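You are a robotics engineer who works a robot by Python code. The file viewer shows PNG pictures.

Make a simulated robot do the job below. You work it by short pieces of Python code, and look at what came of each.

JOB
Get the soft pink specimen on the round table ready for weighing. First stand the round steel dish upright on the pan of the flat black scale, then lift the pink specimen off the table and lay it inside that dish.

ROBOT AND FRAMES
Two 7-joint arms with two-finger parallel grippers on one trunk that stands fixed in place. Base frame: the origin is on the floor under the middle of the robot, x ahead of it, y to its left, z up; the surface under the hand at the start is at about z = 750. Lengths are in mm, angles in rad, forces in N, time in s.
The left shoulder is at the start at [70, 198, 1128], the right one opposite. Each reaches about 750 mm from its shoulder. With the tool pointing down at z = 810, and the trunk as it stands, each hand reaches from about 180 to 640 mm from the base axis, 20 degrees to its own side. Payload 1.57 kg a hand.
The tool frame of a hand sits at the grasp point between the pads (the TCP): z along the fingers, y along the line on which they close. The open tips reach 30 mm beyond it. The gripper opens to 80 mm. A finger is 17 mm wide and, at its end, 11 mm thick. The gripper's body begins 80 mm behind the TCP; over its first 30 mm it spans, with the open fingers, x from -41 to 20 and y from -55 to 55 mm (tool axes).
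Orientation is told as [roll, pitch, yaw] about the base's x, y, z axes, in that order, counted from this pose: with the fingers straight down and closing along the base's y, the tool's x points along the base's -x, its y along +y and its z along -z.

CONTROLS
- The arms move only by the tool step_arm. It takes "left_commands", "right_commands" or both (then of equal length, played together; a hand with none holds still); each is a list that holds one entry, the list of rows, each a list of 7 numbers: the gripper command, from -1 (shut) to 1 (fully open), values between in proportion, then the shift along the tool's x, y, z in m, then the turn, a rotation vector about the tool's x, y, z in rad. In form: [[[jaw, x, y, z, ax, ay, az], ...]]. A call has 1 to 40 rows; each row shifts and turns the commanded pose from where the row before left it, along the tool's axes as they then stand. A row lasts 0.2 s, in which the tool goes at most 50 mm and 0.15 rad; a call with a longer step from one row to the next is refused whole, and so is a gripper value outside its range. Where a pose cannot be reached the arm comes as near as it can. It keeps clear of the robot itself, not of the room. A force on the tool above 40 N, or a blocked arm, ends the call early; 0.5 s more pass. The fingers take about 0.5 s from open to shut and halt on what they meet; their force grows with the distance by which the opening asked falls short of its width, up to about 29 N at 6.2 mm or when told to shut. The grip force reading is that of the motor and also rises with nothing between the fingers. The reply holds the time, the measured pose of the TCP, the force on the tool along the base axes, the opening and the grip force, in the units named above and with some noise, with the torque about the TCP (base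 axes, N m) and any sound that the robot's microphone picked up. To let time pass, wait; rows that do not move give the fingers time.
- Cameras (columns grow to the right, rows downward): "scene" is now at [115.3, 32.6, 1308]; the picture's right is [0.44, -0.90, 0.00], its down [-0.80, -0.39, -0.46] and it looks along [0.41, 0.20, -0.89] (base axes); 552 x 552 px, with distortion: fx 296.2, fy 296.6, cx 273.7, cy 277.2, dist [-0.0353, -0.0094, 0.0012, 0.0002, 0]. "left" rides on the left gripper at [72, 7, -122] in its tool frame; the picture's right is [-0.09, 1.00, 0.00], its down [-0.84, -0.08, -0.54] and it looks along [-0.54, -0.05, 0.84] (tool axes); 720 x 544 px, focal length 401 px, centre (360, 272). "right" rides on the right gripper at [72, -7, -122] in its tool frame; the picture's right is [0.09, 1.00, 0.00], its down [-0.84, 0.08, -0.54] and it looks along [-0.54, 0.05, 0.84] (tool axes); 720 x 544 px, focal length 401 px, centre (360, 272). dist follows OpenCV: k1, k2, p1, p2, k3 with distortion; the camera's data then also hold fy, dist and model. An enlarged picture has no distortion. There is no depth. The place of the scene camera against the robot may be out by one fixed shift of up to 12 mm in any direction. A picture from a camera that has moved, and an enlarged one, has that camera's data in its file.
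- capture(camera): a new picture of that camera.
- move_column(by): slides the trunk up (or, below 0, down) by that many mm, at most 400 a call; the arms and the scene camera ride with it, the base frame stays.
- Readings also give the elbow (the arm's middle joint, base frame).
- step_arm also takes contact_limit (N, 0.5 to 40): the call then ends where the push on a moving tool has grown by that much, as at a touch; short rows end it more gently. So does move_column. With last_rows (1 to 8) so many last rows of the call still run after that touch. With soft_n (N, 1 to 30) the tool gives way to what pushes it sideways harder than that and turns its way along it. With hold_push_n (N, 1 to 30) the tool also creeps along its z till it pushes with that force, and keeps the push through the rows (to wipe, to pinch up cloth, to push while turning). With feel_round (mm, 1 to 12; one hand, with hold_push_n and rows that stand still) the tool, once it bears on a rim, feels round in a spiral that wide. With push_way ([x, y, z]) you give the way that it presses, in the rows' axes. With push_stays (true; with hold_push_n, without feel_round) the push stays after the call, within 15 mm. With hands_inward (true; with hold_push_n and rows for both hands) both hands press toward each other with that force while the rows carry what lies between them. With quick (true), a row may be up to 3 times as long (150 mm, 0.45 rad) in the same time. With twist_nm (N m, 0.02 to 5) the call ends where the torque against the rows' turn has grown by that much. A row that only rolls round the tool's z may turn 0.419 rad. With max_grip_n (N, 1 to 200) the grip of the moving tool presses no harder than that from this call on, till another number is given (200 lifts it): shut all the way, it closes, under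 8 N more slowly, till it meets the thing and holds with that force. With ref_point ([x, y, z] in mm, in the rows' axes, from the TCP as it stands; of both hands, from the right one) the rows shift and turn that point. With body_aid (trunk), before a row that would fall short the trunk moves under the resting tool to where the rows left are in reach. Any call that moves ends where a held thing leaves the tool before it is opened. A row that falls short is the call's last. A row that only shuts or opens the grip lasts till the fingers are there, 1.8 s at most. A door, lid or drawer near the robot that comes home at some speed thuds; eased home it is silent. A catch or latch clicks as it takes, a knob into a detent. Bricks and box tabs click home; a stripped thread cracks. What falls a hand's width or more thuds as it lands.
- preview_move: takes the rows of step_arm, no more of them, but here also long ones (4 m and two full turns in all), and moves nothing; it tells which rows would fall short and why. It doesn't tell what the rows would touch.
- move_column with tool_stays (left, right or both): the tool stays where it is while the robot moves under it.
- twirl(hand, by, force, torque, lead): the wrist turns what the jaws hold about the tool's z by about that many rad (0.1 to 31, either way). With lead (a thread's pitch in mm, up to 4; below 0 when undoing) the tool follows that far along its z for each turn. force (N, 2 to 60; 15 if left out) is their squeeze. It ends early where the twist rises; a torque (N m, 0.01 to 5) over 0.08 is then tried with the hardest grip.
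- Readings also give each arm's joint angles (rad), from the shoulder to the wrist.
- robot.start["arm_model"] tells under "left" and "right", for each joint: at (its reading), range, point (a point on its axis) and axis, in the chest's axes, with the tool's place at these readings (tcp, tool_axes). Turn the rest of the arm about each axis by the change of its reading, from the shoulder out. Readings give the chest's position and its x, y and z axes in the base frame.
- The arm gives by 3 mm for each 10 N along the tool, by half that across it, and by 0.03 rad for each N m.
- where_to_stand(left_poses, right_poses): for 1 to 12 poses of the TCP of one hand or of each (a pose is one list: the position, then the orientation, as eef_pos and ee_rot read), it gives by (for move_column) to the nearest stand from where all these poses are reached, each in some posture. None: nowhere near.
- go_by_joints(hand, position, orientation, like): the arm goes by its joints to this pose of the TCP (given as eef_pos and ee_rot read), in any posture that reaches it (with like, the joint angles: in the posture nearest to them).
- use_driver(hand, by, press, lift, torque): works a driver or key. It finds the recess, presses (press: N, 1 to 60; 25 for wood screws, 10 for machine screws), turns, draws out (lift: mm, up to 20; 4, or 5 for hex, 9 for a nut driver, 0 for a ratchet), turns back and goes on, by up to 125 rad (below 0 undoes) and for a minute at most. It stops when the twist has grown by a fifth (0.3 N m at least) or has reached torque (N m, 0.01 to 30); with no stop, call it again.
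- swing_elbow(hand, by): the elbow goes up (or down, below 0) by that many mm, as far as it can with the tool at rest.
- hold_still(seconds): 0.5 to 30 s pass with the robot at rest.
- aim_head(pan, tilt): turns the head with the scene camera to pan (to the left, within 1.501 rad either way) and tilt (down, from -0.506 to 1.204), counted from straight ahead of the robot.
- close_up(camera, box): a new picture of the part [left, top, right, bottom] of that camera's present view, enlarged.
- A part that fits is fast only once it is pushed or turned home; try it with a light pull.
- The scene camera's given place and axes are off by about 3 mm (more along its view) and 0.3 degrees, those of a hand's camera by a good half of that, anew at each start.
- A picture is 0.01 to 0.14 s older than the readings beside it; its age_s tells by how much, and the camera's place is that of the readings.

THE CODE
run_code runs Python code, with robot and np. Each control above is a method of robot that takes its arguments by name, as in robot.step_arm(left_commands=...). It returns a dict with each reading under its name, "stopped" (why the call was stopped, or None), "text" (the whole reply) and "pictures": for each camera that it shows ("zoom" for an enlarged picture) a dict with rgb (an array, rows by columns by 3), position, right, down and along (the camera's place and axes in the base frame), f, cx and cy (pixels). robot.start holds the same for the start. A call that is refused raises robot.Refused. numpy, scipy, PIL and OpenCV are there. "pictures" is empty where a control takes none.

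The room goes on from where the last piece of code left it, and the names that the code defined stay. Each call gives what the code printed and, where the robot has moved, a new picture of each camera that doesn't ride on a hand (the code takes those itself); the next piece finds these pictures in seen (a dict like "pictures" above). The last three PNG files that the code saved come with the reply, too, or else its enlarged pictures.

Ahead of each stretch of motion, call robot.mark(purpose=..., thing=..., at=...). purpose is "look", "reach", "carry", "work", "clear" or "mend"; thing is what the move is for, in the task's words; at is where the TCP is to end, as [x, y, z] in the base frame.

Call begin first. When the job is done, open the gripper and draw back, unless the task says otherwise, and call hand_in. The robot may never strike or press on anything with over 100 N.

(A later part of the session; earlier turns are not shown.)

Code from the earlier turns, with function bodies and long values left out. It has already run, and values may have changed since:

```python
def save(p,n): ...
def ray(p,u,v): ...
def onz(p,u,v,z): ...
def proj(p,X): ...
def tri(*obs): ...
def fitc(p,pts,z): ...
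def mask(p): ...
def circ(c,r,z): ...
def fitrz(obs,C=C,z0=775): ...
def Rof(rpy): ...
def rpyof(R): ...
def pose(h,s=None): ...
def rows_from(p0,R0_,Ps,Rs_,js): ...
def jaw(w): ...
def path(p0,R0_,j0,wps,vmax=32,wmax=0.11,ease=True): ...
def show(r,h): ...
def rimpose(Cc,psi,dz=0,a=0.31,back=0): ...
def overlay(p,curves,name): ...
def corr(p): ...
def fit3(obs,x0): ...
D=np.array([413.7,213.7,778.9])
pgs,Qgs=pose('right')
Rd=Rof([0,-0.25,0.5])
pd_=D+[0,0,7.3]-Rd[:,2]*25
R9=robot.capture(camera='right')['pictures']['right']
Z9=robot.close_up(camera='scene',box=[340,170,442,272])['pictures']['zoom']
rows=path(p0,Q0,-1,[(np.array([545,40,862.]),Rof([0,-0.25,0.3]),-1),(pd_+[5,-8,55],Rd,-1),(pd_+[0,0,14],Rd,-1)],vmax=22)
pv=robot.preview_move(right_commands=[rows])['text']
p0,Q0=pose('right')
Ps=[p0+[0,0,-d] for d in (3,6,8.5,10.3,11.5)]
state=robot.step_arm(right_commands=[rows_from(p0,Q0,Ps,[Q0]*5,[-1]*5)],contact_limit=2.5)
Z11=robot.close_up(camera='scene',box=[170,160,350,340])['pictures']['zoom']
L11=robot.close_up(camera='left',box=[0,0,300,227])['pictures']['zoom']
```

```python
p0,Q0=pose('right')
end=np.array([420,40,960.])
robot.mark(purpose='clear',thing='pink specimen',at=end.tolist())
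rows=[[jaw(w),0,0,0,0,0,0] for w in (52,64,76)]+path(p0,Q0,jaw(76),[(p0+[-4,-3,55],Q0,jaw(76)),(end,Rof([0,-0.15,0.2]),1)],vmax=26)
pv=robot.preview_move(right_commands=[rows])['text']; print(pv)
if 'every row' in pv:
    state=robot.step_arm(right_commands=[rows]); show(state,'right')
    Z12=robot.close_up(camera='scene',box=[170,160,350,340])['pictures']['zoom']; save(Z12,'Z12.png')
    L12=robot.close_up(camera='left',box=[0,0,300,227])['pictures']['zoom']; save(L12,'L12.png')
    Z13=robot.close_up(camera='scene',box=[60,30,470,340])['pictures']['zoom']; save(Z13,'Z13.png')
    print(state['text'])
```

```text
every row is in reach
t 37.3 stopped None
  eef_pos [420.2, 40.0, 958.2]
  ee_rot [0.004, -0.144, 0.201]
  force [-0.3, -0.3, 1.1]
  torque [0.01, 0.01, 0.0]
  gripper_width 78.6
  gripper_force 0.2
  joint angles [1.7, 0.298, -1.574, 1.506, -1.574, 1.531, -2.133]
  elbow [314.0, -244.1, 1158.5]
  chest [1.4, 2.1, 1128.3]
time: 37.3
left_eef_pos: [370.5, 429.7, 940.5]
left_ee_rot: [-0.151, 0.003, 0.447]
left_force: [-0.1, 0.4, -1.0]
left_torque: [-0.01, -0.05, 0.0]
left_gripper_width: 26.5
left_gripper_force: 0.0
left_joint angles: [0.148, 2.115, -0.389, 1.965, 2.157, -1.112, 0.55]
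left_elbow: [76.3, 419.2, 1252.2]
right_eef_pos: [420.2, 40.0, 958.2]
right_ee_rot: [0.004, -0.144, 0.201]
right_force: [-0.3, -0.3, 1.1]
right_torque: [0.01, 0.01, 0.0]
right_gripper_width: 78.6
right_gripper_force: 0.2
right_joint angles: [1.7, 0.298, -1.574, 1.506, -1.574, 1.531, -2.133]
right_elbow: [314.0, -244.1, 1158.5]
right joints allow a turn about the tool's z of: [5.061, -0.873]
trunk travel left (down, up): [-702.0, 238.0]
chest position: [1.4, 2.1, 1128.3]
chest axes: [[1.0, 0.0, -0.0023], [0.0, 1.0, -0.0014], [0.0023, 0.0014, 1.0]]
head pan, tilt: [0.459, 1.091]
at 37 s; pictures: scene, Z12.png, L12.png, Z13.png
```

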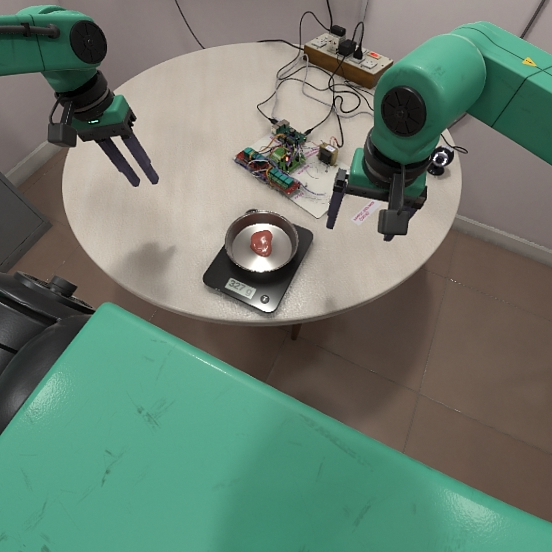

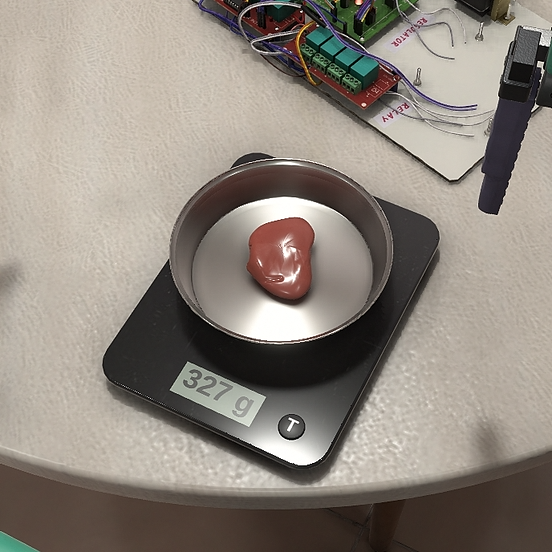

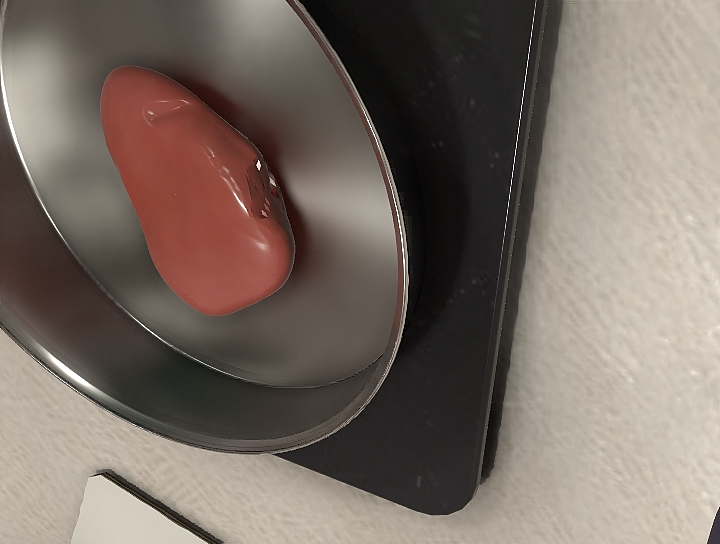

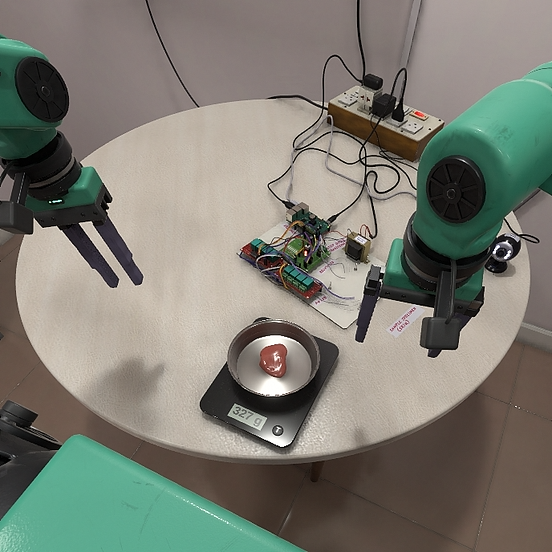

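Request:
hand_in()

```text
Handed in.
```

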